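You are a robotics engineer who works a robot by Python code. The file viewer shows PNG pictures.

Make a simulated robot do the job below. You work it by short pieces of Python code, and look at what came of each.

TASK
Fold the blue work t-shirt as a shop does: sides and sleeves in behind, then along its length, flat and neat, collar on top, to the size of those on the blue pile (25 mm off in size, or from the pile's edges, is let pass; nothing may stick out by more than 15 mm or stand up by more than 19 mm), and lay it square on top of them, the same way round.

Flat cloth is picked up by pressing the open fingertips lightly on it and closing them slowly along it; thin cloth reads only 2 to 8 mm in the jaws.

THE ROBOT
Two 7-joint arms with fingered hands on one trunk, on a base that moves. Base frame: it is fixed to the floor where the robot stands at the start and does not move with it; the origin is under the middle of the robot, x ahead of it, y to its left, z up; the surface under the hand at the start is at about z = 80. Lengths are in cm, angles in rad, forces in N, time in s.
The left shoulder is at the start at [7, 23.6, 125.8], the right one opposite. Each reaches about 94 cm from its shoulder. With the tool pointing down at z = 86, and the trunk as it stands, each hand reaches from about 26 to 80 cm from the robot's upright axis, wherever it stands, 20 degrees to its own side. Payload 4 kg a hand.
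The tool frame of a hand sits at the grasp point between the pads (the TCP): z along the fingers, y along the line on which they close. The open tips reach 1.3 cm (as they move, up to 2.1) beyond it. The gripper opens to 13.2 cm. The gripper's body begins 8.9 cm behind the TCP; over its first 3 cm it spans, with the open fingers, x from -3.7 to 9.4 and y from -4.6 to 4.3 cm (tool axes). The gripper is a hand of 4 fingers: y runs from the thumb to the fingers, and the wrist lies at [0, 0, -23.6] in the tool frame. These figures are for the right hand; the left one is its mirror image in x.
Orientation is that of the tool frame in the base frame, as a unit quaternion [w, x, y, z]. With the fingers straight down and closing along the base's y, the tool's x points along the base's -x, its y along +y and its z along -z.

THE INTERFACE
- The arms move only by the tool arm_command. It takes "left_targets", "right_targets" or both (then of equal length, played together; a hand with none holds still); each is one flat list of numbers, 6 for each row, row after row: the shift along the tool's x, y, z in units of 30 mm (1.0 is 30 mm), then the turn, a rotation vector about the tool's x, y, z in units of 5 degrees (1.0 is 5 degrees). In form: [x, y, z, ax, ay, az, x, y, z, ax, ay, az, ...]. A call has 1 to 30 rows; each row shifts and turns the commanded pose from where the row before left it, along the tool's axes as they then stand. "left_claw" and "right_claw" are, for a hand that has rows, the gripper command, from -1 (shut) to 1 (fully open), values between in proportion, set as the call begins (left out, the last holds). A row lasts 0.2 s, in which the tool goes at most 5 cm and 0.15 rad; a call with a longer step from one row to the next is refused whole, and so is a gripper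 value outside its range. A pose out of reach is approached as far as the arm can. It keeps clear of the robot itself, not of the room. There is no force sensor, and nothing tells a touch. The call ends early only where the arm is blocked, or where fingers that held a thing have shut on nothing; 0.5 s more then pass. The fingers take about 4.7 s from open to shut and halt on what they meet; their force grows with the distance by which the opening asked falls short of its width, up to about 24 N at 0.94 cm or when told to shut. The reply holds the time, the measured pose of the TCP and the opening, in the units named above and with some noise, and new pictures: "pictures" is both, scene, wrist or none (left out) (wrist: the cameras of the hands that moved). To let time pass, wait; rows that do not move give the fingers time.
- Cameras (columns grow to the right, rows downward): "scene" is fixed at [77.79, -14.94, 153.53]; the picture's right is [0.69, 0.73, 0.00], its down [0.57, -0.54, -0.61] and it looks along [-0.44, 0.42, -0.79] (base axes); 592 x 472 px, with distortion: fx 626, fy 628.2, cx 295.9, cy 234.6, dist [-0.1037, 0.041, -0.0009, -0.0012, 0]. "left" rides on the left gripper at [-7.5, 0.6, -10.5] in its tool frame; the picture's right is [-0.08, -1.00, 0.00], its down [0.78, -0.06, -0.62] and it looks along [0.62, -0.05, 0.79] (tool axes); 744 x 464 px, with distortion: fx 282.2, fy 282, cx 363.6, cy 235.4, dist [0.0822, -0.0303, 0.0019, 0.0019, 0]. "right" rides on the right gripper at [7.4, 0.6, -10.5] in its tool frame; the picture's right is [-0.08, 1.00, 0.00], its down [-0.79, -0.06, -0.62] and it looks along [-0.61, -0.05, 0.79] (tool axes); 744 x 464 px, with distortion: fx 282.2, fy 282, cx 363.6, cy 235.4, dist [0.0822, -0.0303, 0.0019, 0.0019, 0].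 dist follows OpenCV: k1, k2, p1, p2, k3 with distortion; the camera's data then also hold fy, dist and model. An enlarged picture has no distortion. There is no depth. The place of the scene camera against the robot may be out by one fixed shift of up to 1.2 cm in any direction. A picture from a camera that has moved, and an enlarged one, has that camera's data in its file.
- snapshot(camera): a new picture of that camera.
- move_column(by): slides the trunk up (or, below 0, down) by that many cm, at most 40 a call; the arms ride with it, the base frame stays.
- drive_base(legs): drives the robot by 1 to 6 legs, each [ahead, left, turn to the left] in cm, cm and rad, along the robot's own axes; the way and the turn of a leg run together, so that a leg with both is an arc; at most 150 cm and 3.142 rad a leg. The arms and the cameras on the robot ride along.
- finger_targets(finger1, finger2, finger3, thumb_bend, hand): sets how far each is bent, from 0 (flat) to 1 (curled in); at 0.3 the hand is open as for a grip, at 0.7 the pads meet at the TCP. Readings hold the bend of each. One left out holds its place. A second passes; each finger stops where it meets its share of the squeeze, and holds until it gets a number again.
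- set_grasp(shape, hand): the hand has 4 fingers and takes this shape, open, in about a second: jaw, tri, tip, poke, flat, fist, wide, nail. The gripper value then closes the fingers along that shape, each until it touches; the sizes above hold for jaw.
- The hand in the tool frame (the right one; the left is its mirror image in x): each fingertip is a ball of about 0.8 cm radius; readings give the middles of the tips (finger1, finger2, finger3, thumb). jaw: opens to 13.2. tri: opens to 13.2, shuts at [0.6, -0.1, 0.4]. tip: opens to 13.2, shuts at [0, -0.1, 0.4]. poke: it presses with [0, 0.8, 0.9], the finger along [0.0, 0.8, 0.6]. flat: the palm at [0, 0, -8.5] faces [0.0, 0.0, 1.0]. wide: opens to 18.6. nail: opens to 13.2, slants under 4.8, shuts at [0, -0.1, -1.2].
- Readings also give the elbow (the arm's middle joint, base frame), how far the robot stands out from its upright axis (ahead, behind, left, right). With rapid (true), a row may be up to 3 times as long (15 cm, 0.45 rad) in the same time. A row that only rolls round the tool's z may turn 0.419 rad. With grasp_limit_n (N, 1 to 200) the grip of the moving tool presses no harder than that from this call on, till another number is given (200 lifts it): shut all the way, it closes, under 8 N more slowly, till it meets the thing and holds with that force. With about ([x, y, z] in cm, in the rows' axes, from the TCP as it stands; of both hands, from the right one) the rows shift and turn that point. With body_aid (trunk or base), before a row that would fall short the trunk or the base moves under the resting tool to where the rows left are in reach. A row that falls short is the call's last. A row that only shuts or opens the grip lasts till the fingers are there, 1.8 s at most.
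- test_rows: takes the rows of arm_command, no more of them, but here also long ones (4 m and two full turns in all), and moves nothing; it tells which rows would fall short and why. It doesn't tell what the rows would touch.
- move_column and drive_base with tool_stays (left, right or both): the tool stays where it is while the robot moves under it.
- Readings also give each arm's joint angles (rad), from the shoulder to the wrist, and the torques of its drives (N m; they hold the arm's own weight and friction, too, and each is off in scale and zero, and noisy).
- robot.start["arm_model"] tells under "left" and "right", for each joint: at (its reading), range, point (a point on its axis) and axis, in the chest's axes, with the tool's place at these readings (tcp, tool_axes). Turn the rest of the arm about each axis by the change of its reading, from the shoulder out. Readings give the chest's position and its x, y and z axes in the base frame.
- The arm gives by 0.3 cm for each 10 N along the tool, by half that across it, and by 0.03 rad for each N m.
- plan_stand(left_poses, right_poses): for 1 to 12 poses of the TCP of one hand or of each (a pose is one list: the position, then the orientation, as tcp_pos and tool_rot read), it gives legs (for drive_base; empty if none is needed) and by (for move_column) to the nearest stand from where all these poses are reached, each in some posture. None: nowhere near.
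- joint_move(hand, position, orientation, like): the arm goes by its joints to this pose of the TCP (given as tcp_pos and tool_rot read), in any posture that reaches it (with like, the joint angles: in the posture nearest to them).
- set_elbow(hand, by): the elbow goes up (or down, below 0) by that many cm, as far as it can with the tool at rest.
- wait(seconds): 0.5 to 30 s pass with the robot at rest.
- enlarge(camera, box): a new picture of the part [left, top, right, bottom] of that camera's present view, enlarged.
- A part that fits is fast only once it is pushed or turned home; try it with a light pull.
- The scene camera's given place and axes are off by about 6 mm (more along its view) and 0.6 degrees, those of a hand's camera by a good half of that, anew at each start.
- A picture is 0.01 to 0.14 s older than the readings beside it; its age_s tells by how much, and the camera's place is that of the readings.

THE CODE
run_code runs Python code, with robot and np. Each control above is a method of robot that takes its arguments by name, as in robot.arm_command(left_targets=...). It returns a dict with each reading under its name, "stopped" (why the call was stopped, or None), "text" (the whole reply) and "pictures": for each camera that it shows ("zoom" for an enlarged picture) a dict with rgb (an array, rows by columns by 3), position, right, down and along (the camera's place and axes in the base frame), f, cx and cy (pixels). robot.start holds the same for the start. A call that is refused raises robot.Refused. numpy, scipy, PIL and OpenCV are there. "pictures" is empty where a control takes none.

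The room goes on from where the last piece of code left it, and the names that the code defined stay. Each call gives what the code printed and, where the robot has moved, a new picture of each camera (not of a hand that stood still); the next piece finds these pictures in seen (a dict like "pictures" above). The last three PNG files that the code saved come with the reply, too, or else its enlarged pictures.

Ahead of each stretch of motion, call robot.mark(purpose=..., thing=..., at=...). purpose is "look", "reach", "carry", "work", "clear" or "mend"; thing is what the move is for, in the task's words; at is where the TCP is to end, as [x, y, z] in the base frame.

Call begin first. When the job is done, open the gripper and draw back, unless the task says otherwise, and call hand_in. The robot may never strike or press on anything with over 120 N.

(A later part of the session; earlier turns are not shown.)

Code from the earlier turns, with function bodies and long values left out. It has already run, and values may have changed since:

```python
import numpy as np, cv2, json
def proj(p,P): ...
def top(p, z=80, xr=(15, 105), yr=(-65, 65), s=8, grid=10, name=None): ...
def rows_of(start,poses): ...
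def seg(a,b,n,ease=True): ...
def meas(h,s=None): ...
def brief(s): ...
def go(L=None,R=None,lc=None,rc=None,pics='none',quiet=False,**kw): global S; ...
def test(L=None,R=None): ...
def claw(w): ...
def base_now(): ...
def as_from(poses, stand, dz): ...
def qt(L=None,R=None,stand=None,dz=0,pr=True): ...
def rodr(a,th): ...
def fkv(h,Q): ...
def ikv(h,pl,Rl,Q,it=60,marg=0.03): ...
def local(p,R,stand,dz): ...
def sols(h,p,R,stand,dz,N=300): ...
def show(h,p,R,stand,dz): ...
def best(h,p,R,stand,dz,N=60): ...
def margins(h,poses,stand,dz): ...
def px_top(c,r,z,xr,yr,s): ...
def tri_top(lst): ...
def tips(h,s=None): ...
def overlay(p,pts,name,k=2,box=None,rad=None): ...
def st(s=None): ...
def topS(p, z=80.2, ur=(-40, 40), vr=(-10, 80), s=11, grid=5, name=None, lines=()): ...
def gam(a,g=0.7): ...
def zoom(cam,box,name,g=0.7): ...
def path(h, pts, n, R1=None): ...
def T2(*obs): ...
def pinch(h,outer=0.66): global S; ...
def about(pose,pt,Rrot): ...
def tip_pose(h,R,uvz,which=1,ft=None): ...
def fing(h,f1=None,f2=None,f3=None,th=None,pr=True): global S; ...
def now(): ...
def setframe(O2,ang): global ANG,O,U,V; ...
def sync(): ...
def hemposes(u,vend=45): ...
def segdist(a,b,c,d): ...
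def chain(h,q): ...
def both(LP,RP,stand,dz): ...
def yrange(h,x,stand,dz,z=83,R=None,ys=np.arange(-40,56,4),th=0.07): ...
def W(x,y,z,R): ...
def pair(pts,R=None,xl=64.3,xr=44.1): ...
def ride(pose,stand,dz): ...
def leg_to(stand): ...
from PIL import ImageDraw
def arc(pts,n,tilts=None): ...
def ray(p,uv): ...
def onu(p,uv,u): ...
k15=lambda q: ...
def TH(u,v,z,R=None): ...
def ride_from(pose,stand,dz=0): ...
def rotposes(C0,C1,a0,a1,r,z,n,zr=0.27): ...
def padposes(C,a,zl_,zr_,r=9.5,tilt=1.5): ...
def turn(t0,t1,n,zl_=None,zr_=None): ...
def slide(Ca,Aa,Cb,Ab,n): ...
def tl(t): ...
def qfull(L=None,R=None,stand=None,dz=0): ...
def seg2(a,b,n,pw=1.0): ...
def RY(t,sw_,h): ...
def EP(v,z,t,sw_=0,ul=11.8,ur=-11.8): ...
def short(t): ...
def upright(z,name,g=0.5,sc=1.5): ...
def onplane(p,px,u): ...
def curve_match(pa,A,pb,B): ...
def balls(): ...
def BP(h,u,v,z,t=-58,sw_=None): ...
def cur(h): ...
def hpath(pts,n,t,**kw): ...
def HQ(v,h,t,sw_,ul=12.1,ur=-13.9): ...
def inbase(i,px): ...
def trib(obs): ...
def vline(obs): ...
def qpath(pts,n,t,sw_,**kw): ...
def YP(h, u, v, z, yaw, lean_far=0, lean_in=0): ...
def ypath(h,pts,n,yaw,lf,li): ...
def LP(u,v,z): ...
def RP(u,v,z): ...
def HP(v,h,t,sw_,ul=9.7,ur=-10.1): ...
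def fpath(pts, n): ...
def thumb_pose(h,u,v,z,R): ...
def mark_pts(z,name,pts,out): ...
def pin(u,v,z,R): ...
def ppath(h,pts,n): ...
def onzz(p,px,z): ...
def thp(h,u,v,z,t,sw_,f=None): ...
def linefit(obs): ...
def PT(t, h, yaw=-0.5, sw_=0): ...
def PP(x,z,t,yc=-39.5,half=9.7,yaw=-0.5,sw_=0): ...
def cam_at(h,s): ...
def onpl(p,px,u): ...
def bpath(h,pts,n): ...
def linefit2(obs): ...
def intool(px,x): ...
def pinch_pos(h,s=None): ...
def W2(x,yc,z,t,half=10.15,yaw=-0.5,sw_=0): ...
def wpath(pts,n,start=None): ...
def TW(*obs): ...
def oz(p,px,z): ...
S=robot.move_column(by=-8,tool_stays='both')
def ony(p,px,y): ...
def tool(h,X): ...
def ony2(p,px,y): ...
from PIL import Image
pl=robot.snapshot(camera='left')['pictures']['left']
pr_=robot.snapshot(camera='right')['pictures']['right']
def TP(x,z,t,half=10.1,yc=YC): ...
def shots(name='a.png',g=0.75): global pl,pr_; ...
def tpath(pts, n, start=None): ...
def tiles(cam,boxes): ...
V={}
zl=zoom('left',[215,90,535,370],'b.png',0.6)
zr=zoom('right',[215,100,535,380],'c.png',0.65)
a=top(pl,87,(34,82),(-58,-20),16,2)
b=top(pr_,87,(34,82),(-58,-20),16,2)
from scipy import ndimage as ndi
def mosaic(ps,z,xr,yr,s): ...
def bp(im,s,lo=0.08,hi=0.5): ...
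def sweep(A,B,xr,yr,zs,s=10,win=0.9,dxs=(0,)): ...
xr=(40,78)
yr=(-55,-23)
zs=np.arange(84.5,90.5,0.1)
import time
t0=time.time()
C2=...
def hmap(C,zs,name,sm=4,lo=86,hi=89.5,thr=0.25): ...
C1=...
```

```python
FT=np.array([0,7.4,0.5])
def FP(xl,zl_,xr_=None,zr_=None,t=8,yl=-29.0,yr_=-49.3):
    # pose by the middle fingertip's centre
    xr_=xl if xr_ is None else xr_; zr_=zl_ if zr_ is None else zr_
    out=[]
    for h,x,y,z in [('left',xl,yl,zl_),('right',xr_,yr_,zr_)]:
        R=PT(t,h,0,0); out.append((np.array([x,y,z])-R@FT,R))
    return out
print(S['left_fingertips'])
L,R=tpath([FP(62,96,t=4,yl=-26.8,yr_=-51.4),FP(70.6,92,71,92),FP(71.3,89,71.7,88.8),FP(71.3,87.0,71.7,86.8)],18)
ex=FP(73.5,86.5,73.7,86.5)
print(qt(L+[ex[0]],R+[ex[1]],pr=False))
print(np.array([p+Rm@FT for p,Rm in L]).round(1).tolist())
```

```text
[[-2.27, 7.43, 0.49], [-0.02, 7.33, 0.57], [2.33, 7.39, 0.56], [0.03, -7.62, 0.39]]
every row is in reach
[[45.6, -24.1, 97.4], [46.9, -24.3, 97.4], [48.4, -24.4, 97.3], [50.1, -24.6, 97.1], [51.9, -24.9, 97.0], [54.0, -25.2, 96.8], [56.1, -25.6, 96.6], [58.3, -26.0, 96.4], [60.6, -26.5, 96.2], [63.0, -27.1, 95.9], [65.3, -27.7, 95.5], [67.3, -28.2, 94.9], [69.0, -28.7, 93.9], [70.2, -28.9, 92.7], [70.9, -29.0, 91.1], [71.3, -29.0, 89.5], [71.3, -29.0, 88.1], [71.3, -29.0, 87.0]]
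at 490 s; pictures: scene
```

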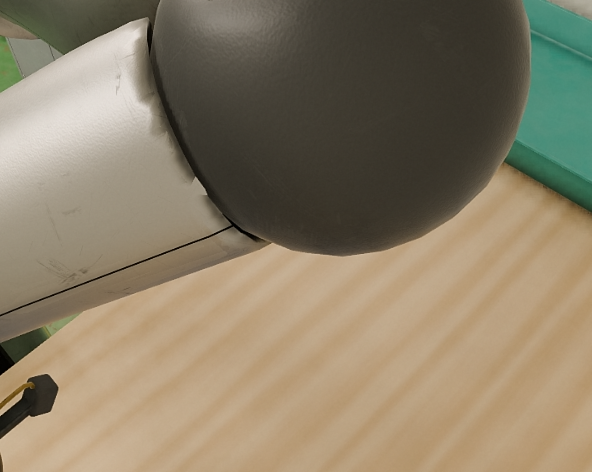

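```python
robot.mark(purpose='reach',thing='blue work t-shirt: shoulders',at=[float(v) for v in R[-1][0]])
go(L,R)
st(); print(tips('left').round(1),tips('right').round(1))
shots()
zl=zoom('left',[130,70,380,290],'b.png',0.6); zr=zoom('right',[370,70,620,290],'c.png',0.65)
```

```text
t 494.6 stopped None base [21.94, -24.01, -0.214] chest z 133.87
  left [ 78.8  -29.06  86.59] err [ 0.1  -0.06  0.12] rot err [ 0.1  0.7 -0.2] w 13.19 bend [0.29, 0.3, 0.29, 0.3]
     q [1.571, 0.103, -2.197, 1.148, -1.026, 0.386, -0.255] tq [27.6, -2.04, 3.71, -1.77, -0.15, -0.01, 0.03] elb [67.99, -8.69, 132.1]
  right [ 79.24 -49.08  86.68] err [0.14 0.22 0.41] rot err [ 0.2  1.1 -0. ] w 13.19 bend [0.28, 0.29, 0.28, 0.29]
     q [1.536, 0.049, -2.274, 0.862, -1.105, 0.508, -0.885] tq [17.67, -2.14, 3.36, 0.13, -0.06, -0.22, 0.07] elb [57.99, -55.1, 130.61]
left cmd z 86.47 z 86.59 tips z [87.2  87.19 87.24 85.05] ft [ 7.5   0.53  7.4   0.52  7.48  0.48 -7.62  0.39] w 13.19 tq [27.6, -2.04, 3.71, -1.77, -0.15, -0.01, 0.03]
right cmd z 86.27 z 86.68 tips z [87.36 87.4  87.38 85.12] ft [ 7.59  0.52  7.56  0.48  7.63  0.52 -7.55  0.37] w 13.19 tq [17.67, -2.14, 3.36, 0.13, -0.06, -0.22, 0.07]
[[ 71.3 -26.8  87.2]
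 [ 71.4 -29.   87.2]
 [ 71.3 -31.4  87.2]
 [ 86.3 -29.1  85.1]] [[ 71.7 -51.4  87.4]
 [ 71.7 -49.   87.4]
 [ 71.6 -46.8  87.4]
 [ 86.6 -49.1  85.1]]
at 495 s; pictures: scene, right, left, a.png, b.png, c.png
```

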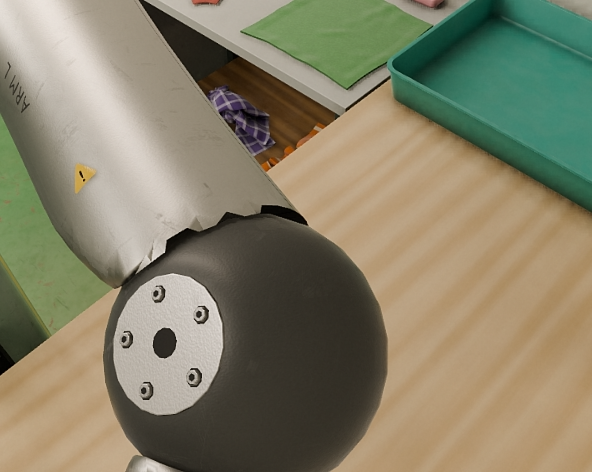

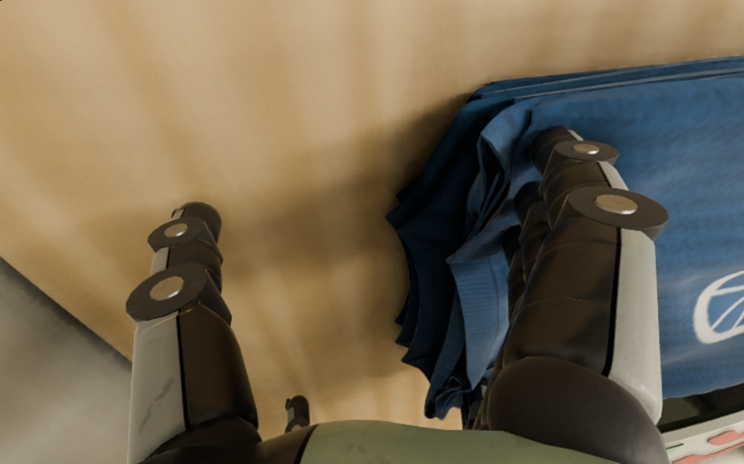

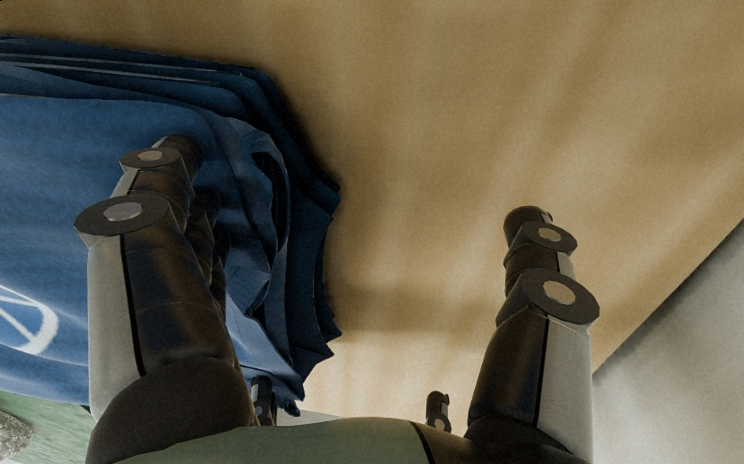

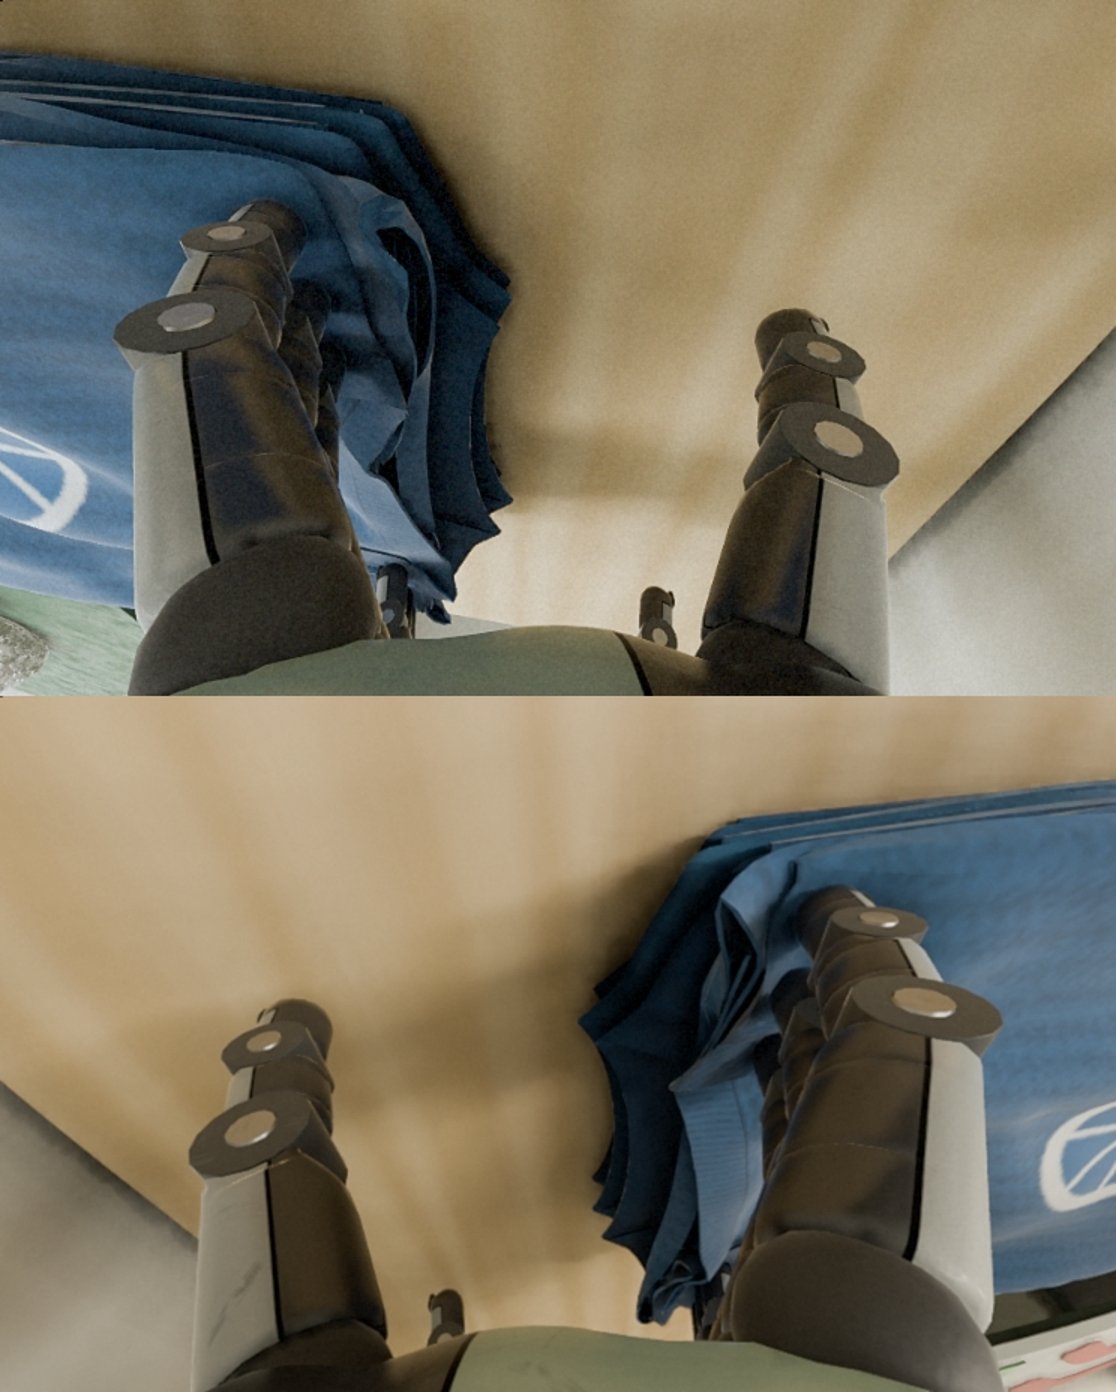

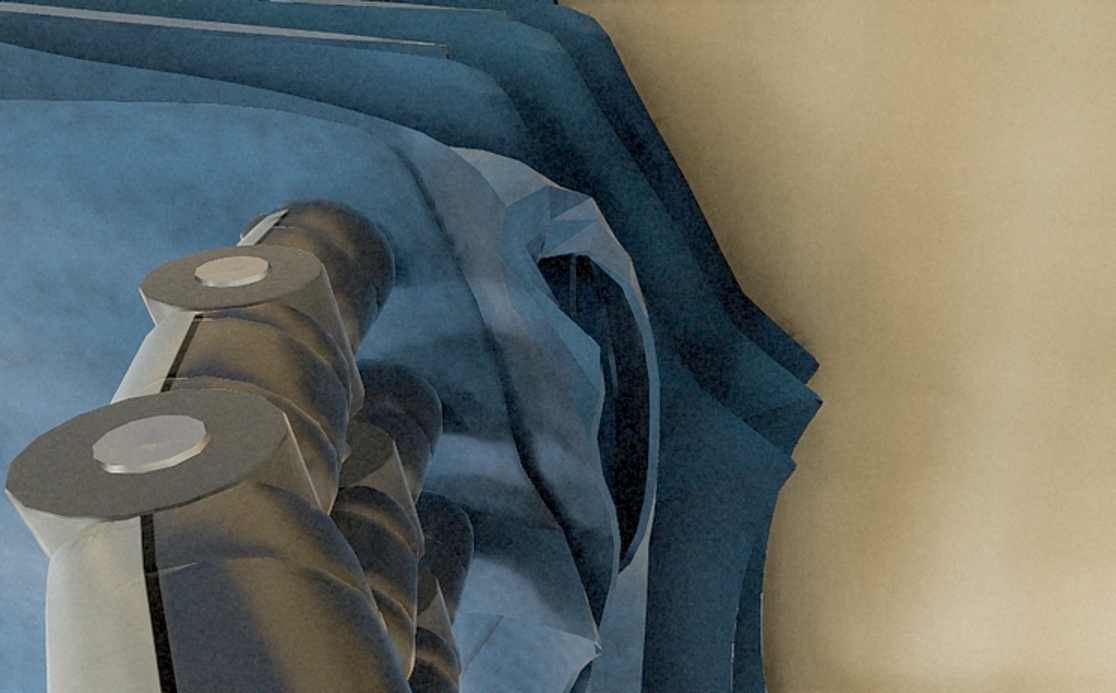

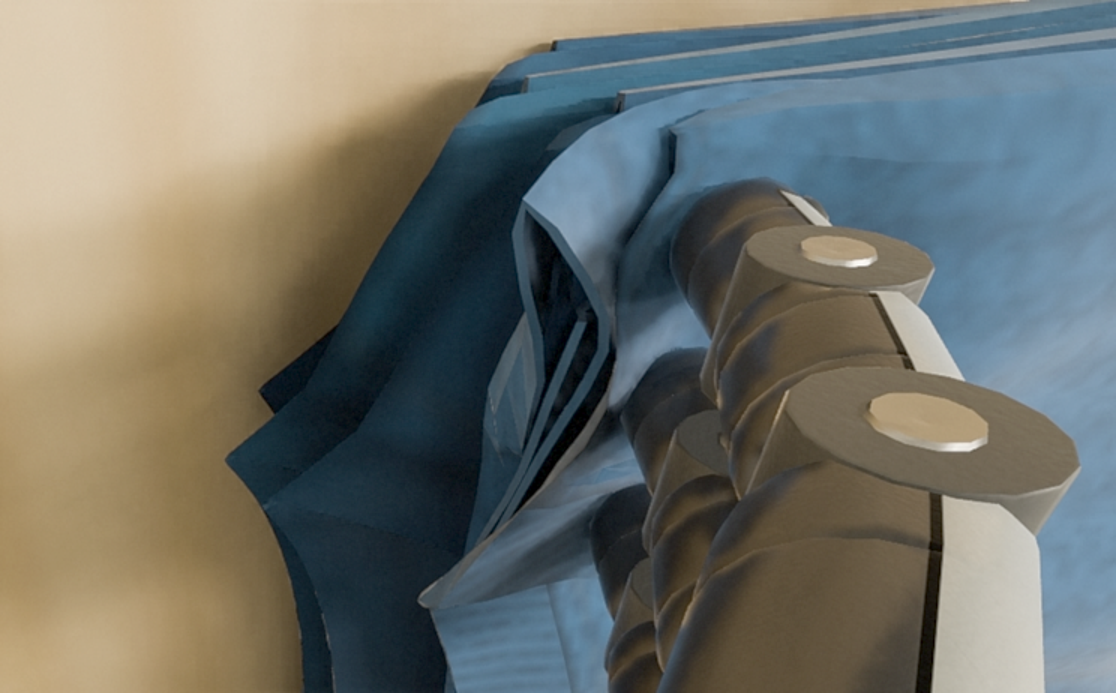

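```python
for a,b in [((511,298),(594,1207-696)),((500,327),(602,1235-696)),((513,499),(579,1021-696)),((500,533),(597,1043-696)),((505,478),(594,991-696))]:
    print(TW((pl,a),(pr_,b)))
V['3']=dict(left=[pl,zl],right=[pr_,zr])
P=[FP(71.3,87.25,71.7,87.35),FP(71.3,87.4,71.7,87.65),FP(71.5,87.4,71.9,87.7),FP(71.8,87.4,72.1,87.7),FP(72.1,87.4,72.35,87.7)]
L=[p[0] for p in P]; R=[p[1] for p in P]
robot.mark(purpose='work',thing='blue work t-shirt: smooth the shoulders over the hem',at=[float(v) for v in R[-1][0]])
go(L,R)
st(); print(tips('left').round(1),tips('right').round(1))
shots()
zl=zoom('left',[130,70,380,290],'b.png',0.6); zr=zoom('right',[370,70,620,290],'c.png',0.65)
V['4']=dict(left=[pl,zl],right=[pr_,zr])
```

```text
(array([ 76.64, -30.88,  81.75]), array([0.06, 0.06]))
(array([ 76.65, -31.05,  83.73]), array([0.05, 0.05]))
(array([ 77.14, -45.62,  81.53]), array([0.06, 0.06]))
(array([ 76.86, -45.92,  83.68]), array([0.04, 0.04]))
(array([ 76.13, -46.05,  79.85]), array([0.17, 0.17]))
t 496.2 stopped None base [21.93, -24.01, -0.214] chest z 133.84
  left [ 79.5  -29.04  86.89] err [ 0.   -0.04  0.02] rot err [ 0.1  0.2 -0.1] w 13.16 bend [0.3, 0.3, 0.3, 0.3]
     q [1.576, 0.099, -2.203, 1.131, -1.028, 0.393, -0.265] tq [32.31, -0.3, 4.5, -2.24, -0.15, -0.06, 0.05] elb [67.9, -8.91, 132.21]
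  right [ 79.81 -49.04  87.09] err [ 0.06  0.26 -0.08] rot err [0.  0.3 0.1] w 13.16 bend [0.31, 0.3, 0.3, 0.29]
     q [1.545, 0.049, -2.269, 0.864, -1.103, 0.501, -0.885] tq [23.62, -1.44, 5.17, -1.57, 0.23, -0.3, 0.11] elb [58.0, -55.1, 130.9]
left cmd z 86.87 z 86.89 tips z [87.39 87.43 87.49 85.42] ft [ 7.45  0.57  7.4   0.52  7.48  0.47 -7.62  0.39] w 13.16 tq [32.31, -0.3, 4.5, -2.24, -0.15, -0.06, 0.05]
right cmd z 87.17 z 87.09 tips z [87.52 87.64 87.69 85.64] ft [ 7.22  0.61  7.47  0.53  7.46  0.48 -7.55  0.37] w 13.16 tq [23.62, -1.44, 5.17, -1.57, 0.23, -0.3, 0.11]
[[ 72.  -26.7  87.4]
 [ 72.1 -29.   87.4]
 [ 72.  -31.3  87.5]
 [ 87.  -29.1  85.4]] [[ 72.6 -51.4  87.5]
 [ 72.3 -49.1  87.6]
 [ 72.4 -46.8  87.7]
 [ 87.2 -49.   85.6]]
at 496 s; pictures: scene, right, left, a.png, b.png, c.png
```

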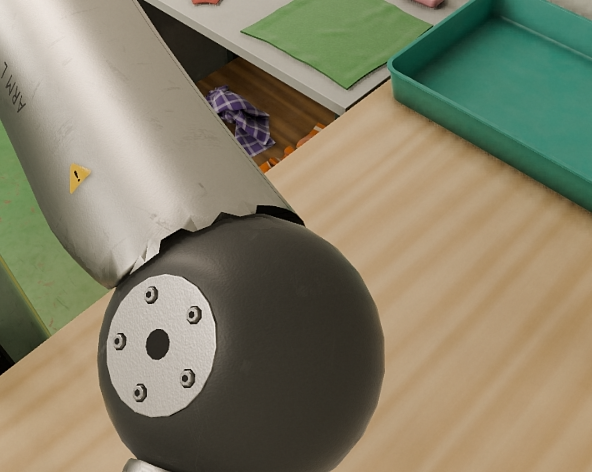

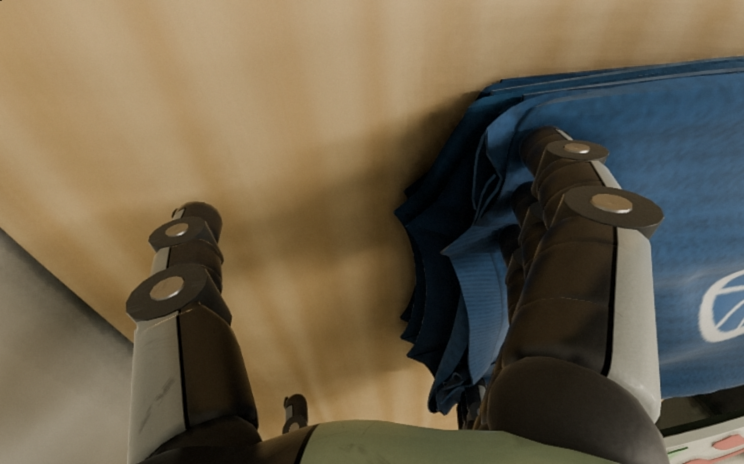

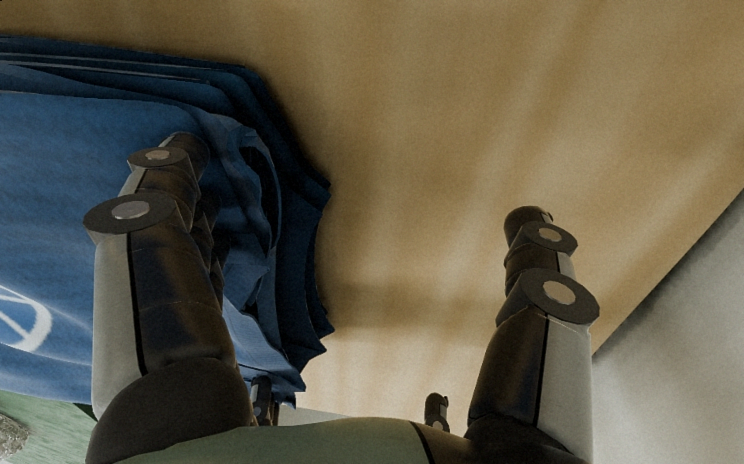

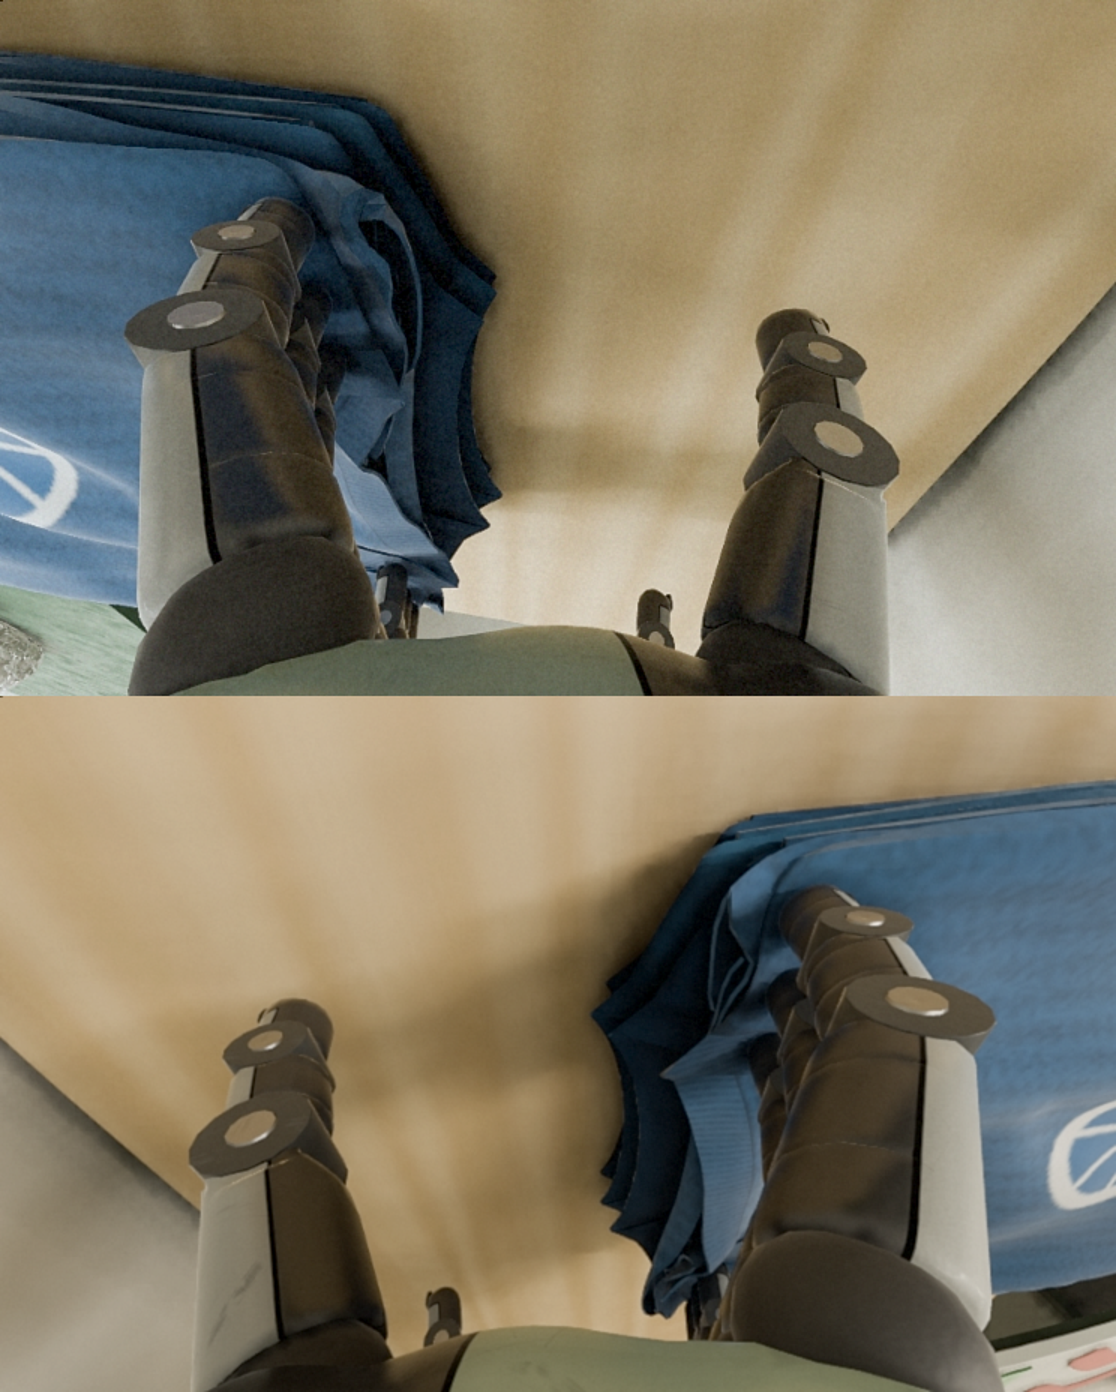

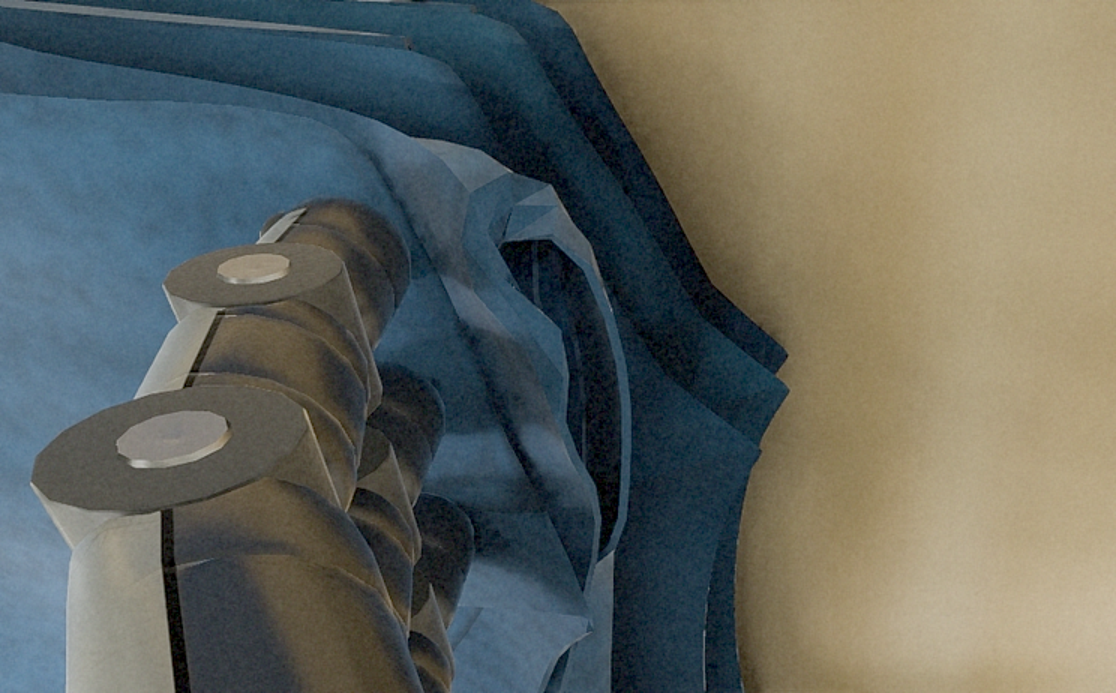

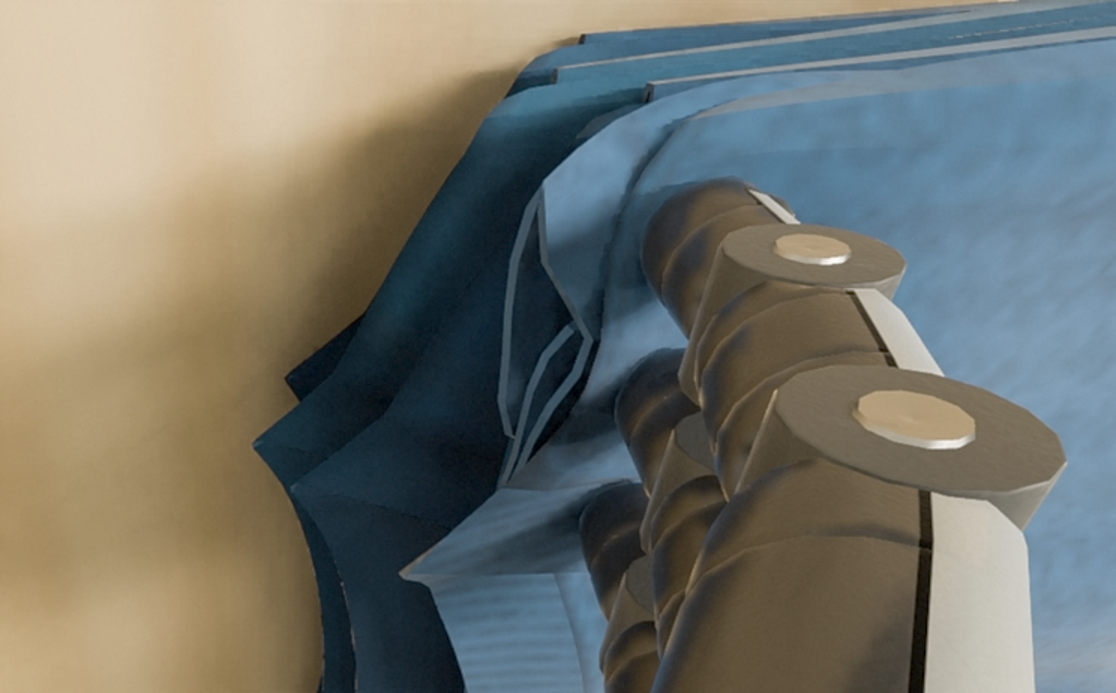

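```python
rows=[]
for k in ['3','4']:
    a=top(V[k]['left'][1],86.8,(66,79),(-36,-23),42,1); b=top(V[k]['right'][1],86.8,(66,79),(-55,-42),42,1)
    rows.append(np.hstack([a,b]))
Image.fromarray(gam(np.vstack(rows),0.55)).save('a.png')
rows=[]
for k in ['3','4']:
    a=top(V[k]['left'][0],88,(48,70),(-50,-23),20,2); b=top(V[k]['right'][0],88,(48,70),(-55,-28),20,2)
    rows.append(np.hstack([a,b]))
Image.fromarray(gam(np.vstack(rows),0.6)).save('b.png')
```

```text
at 496 s; pictures: a.png, b.png
```

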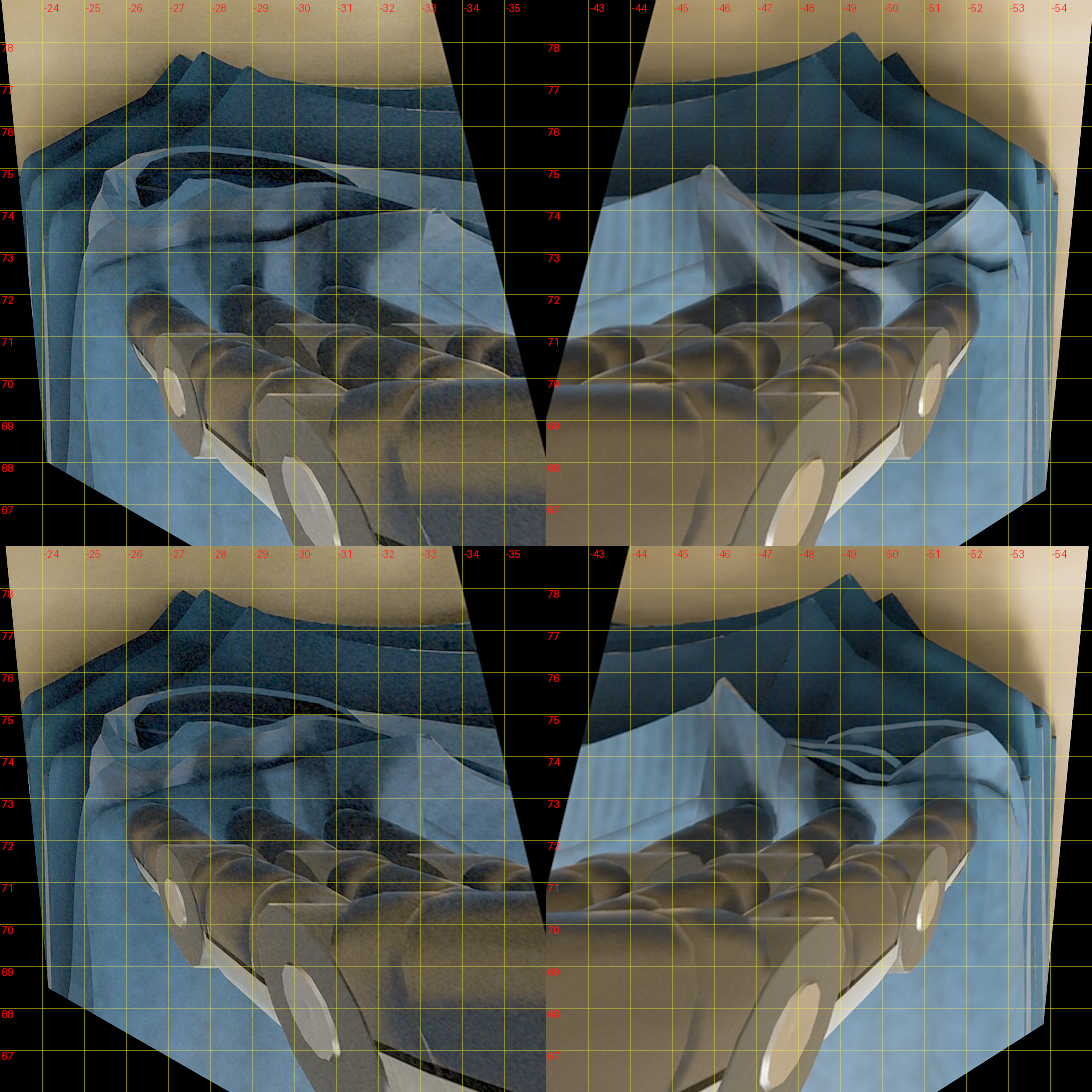

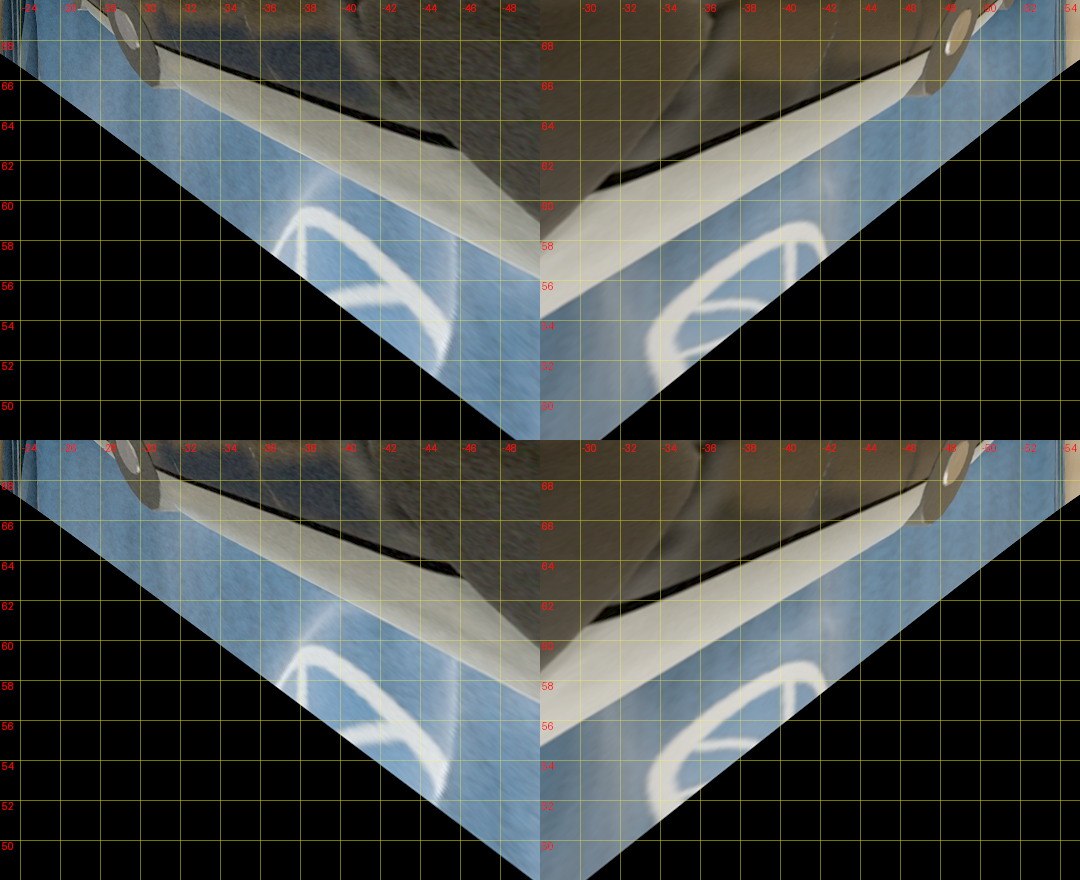

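```python
P=[FP(72.1,87.2,72.35,87.5),FP(72.1,87.12,72.35,87.42),FP(72.3,87.12,72.5,87.42),FP(72.5,87.12,72.7,87.42),FP(72.75,87.12,72.9,87.42)]
L=[p[0] for p in P]; R=[p[1] for p in P]
go(L,R)
st(); print(tips('left').round(1),tips('right').round(1))
def look(k,prev):
    global zl,zr
    shots('c.png')
    zl=zoom('left',[110,70,360,290],'x1.png',0.6); zr=zoom('right',[390,70,640,290],'x2.png',0.65)
    V[k]=dict(left=[pl,zl],right=[pr_,zr])
    shots('c.png')
    rows=[]
    for kk in [prev,k]:
        a=top(V[kk]['left'][1],86.8,(66,79),(-36,-23),42,1); b=top(V[kk]['right'][1],86.8,(66,79),(-55,-42),42,1)
        rows.append(np.hstack([a,b]))
    Image.fromarray(gam(np.vstack(rows),0.55)).save('a.png')
    rows=[]
    for kk in [prev,k]:
        a=top(V[kk]['left'][0],88,(50,64),(-50,-30),27,1); b=top(V[kk]['right'][0],88,(50,64),(-48,-28),27,1)
        rows.append(np.hstack([a,b]))
    Image.fromarray(gam(np.vstack(rows),0.6)).save('b.png')
look('5','4')
```

```text
t 497.7 stopped None base [21.93, -24.01, -0.214] chest z 133.85
  left [ 80.07 -29.03  86.62] err [-0.08 -0.03  0.03] rot err [ 0.1  0.4 -0.2] w 13.18 bend [0.3, 0.3, 0.28, 0.3]
     q [1.567, 0.082, -2.215, 1.084, -1.026, 0.419, -0.29] tq [32.09, 0.32, 4.36, -2.75, 0.15, -0.36, 0.03] elb [67.79, -9.41, 131.81]
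  right [ 80.25 -49.09  86.89] err [-0.05  0.21  0.  ] rot err [ 0.1  0.5 -0. ] w 13.19 bend [0.3, 0.29, 0.28, 0.29]
     q [1.529, 0.017, -2.295, 0.801, -1.103, 0.539, -0.906] tq [23.18, -2.3, 4.46, -2.35, 0.53, -0.43, 0.04] elb [58.1, -54.11, 130.3]
left cmd z 86.59 z 86.62 tips z [87.22 87.18 87.21 85.13] ft [ 7.38  0.48  7.4   0.52  7.62  0.52 -7.62  0.39] w 13.18 tq [32.09, 0.32, 4.36, -2.75, 0.15, -0.36, 0.03]
right cmd z 86.89 z 86.89 tips z [87.5  87.5  87.5  85.41] ft [ 7.37  0.48  7.47  0.5   7.62  0.53 -7.55  0.37] w 13.19 tq [23.18, -2.3, 4.46, -2.35, 0.53, -0.43, 0.04]
[[ 72.7 -26.7  87.2]
 [ 72.7 -29.   87.2]
 [ 72.4 -31.3  87.2]
 [ 87.6 -29.1  85.1]] [[ 72.9 -51.3  87.5]
 [ 72.8 -49.1  87.5]
 [ 72.6 -46.8  87.5]
 [ 87.7 -49.1  85.4]]
at 498 s; pictures: scene, right, left, c.png, a.png, b.png
```

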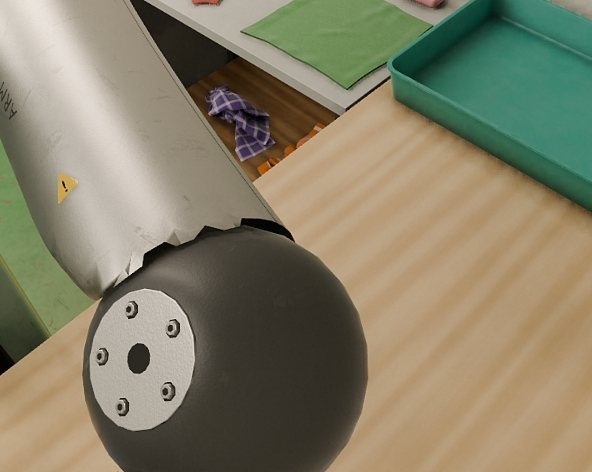

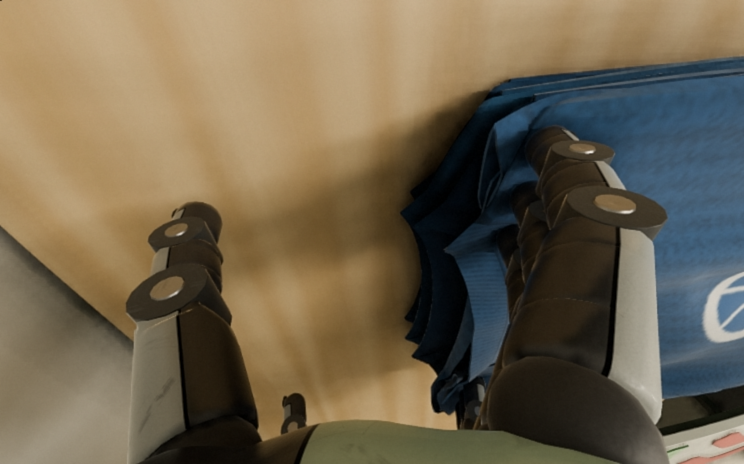

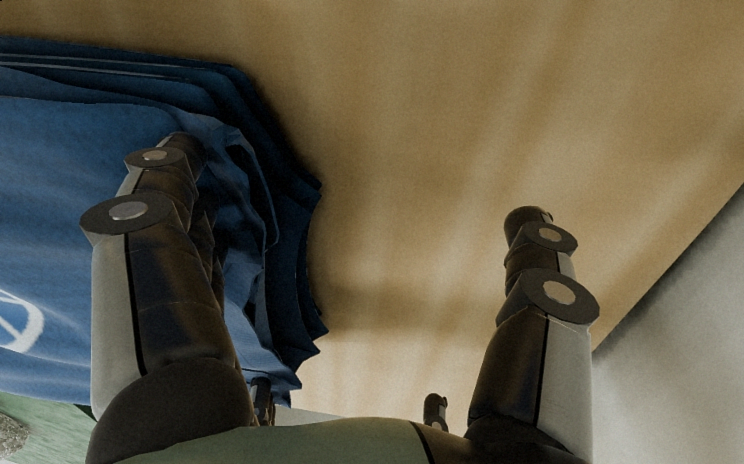

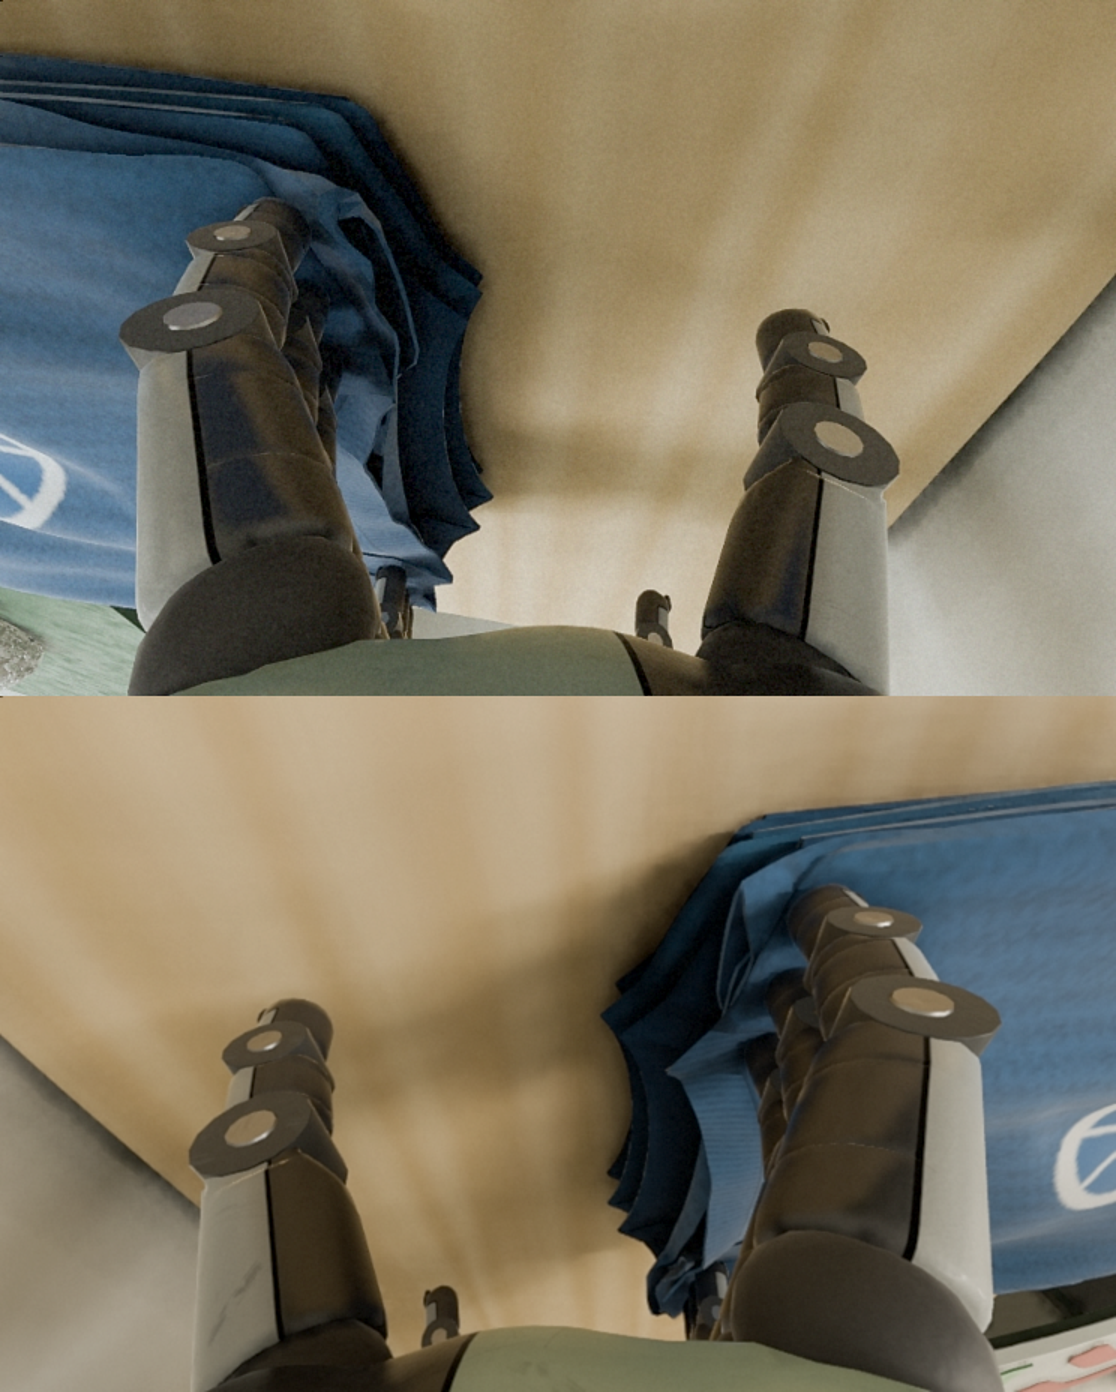

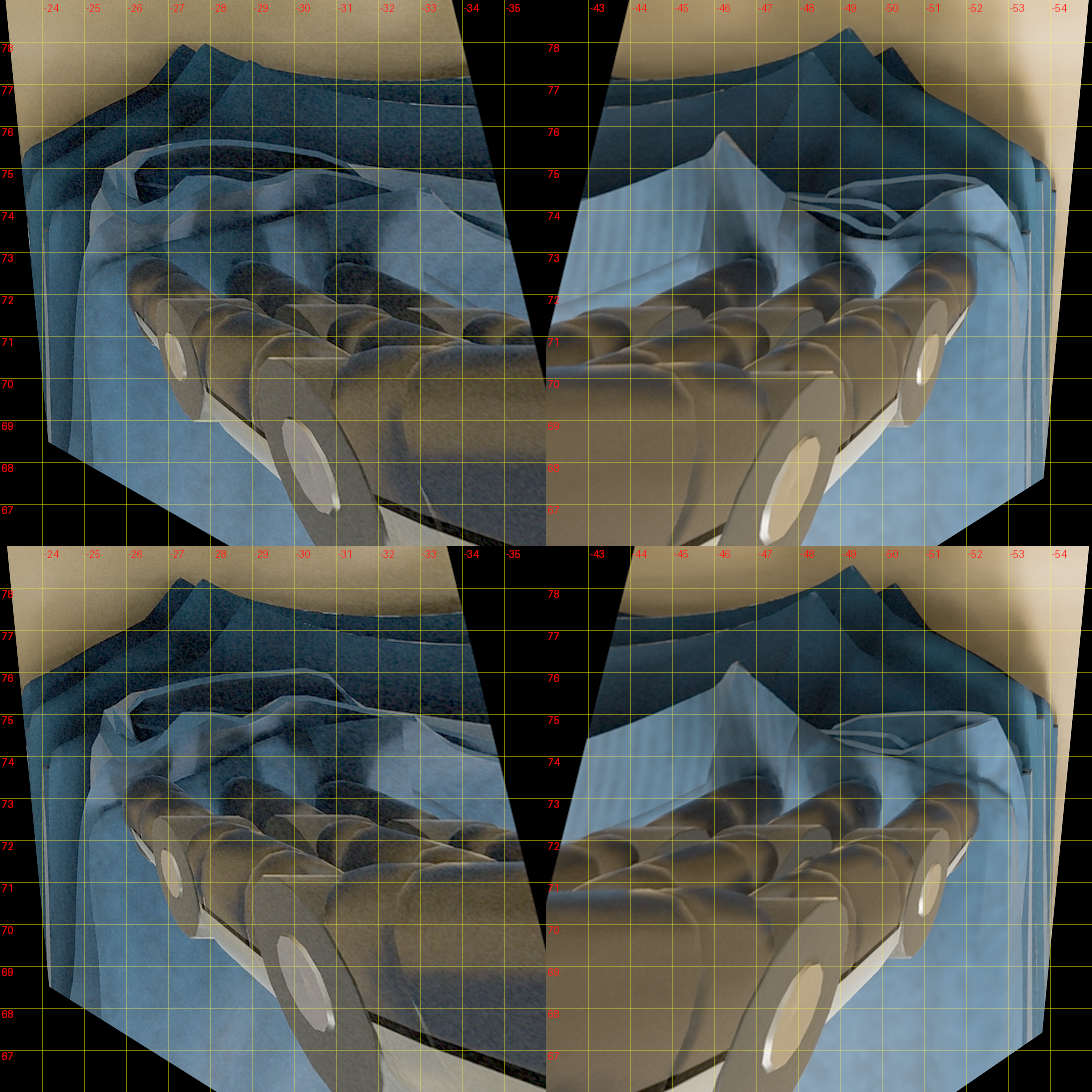

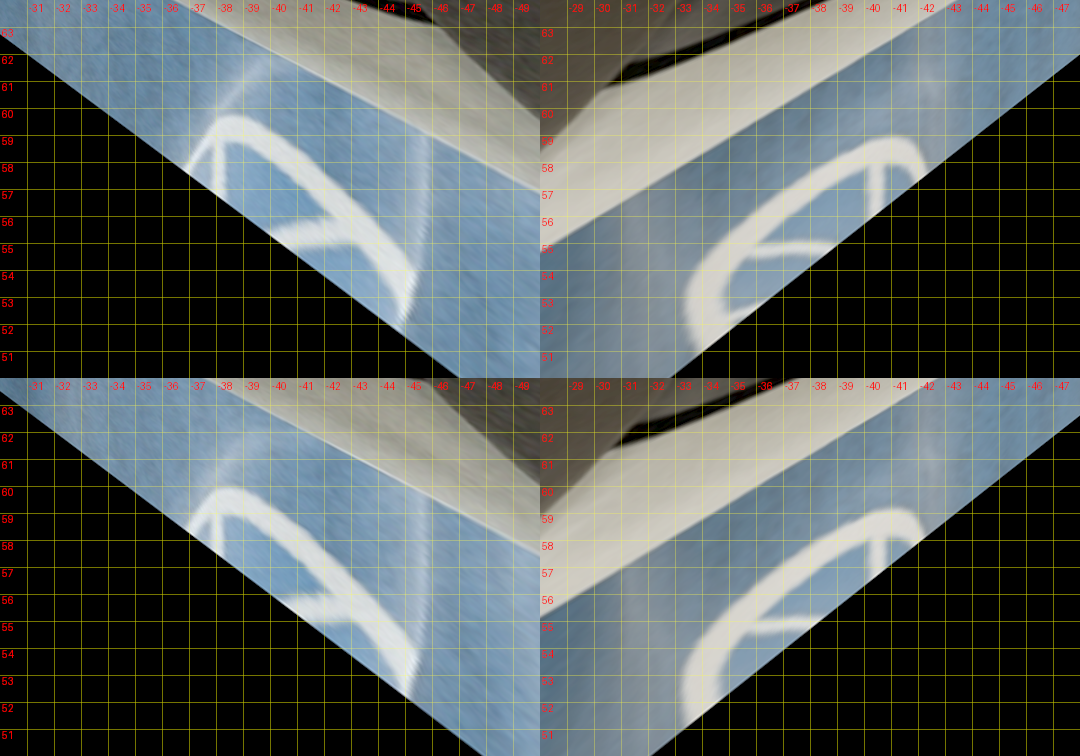

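```python
L,R=tpath([FP(72.7,89,72.85,89.2),FP(72.2,91.5,72.3,91.5,t=11,yl=-29.8,yr_=-48.6),FP(70.8,94.3,t=18,yl=-31.2,yr_=-47.4)],8)
def TH(x,z,t,w,y,h,sw=0):
    # pose by the thumb tip's centre, at opening w
    R=PT(t,h,0,sw); return (np.array([x,y,z])-R@np.array([0,-(w/2+0.95),0.38]),R)
for t in (25,30,35):
  for x in (77.5,75,77):
    a=TH(x,87.3,t,3 if x>77 else 0,-32.2,'left'); b=TH(x,87.3,t,3 if x>77 else 0,-46.4,'right')
    print(t,x,qt(L+[a],R+[b],pr=False)[:200])
```

```text
25 77.5 left hand would fall short: row 9 (row 9: the arm would meet the other arm; short by 3.5 cm and 0.087 rad; another posture of the arm reaches the last pose || right hand would fall short: row 9 (row 9
25 75 left hand would fall short: row 9 (row 9: the arm would meet the other arm; short by 2.6 cm and 0.052 rad; another posture of the arm reaches the last pose || right hand would fall short: row 9 (row 9
25 77 left hand would fall short: row 9 (row 9: the arm would meet the other arm; short by 3.7 cm and 0.087 rad; another posture of the arm reaches the last pose || right hand would fall short: row 9 (row 9
30 77.5 left hand would fall short: row 9 (row 9: the arm would meet the other arm; short by 3.4 cm and 0.157 rad; another posture of the arm reaches the last pose || right hand would fall short: row 9 (row 9
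30 75 left hand would fall short: row 9 (row 9: the arm would meet the other arm; short by 3.7 cm and 0.14 rad; another posture of the arm reaches the last pose || right hand would fall short: row 9 (row 9:
30 77 left hand would fall short: row 9 (row 9: the arm would meet the other arm; short by 3.6 cm and 0.157 rad; another posture of the arm reaches the last pose || right hand would fall short: row 9 (row 9
35 77.5 left hand would fall short: row 9 (row 9: the arm would meet the other arm; short by 3.5 cm and 0.227 rad; another posture of the arm reaches the last pose || right hand would fall short: row 9 (row 9
35 75 left hand would fall short: row 9 (row 9: the arm would meet the other arm; short by 4.6 cm and 0.227 rad; another posture of the arm reaches the last pose || right hand would fall short: row 9 (row 9
35 77 left hand would fall short: row 9 (row 9: the arm would meet the other arm; short by 3.9 cm and 0.244 rad; another posture of the arm reaches the last pose || right hand would fall short: row 9 (row 9
at 498 s; pictures: scene
```

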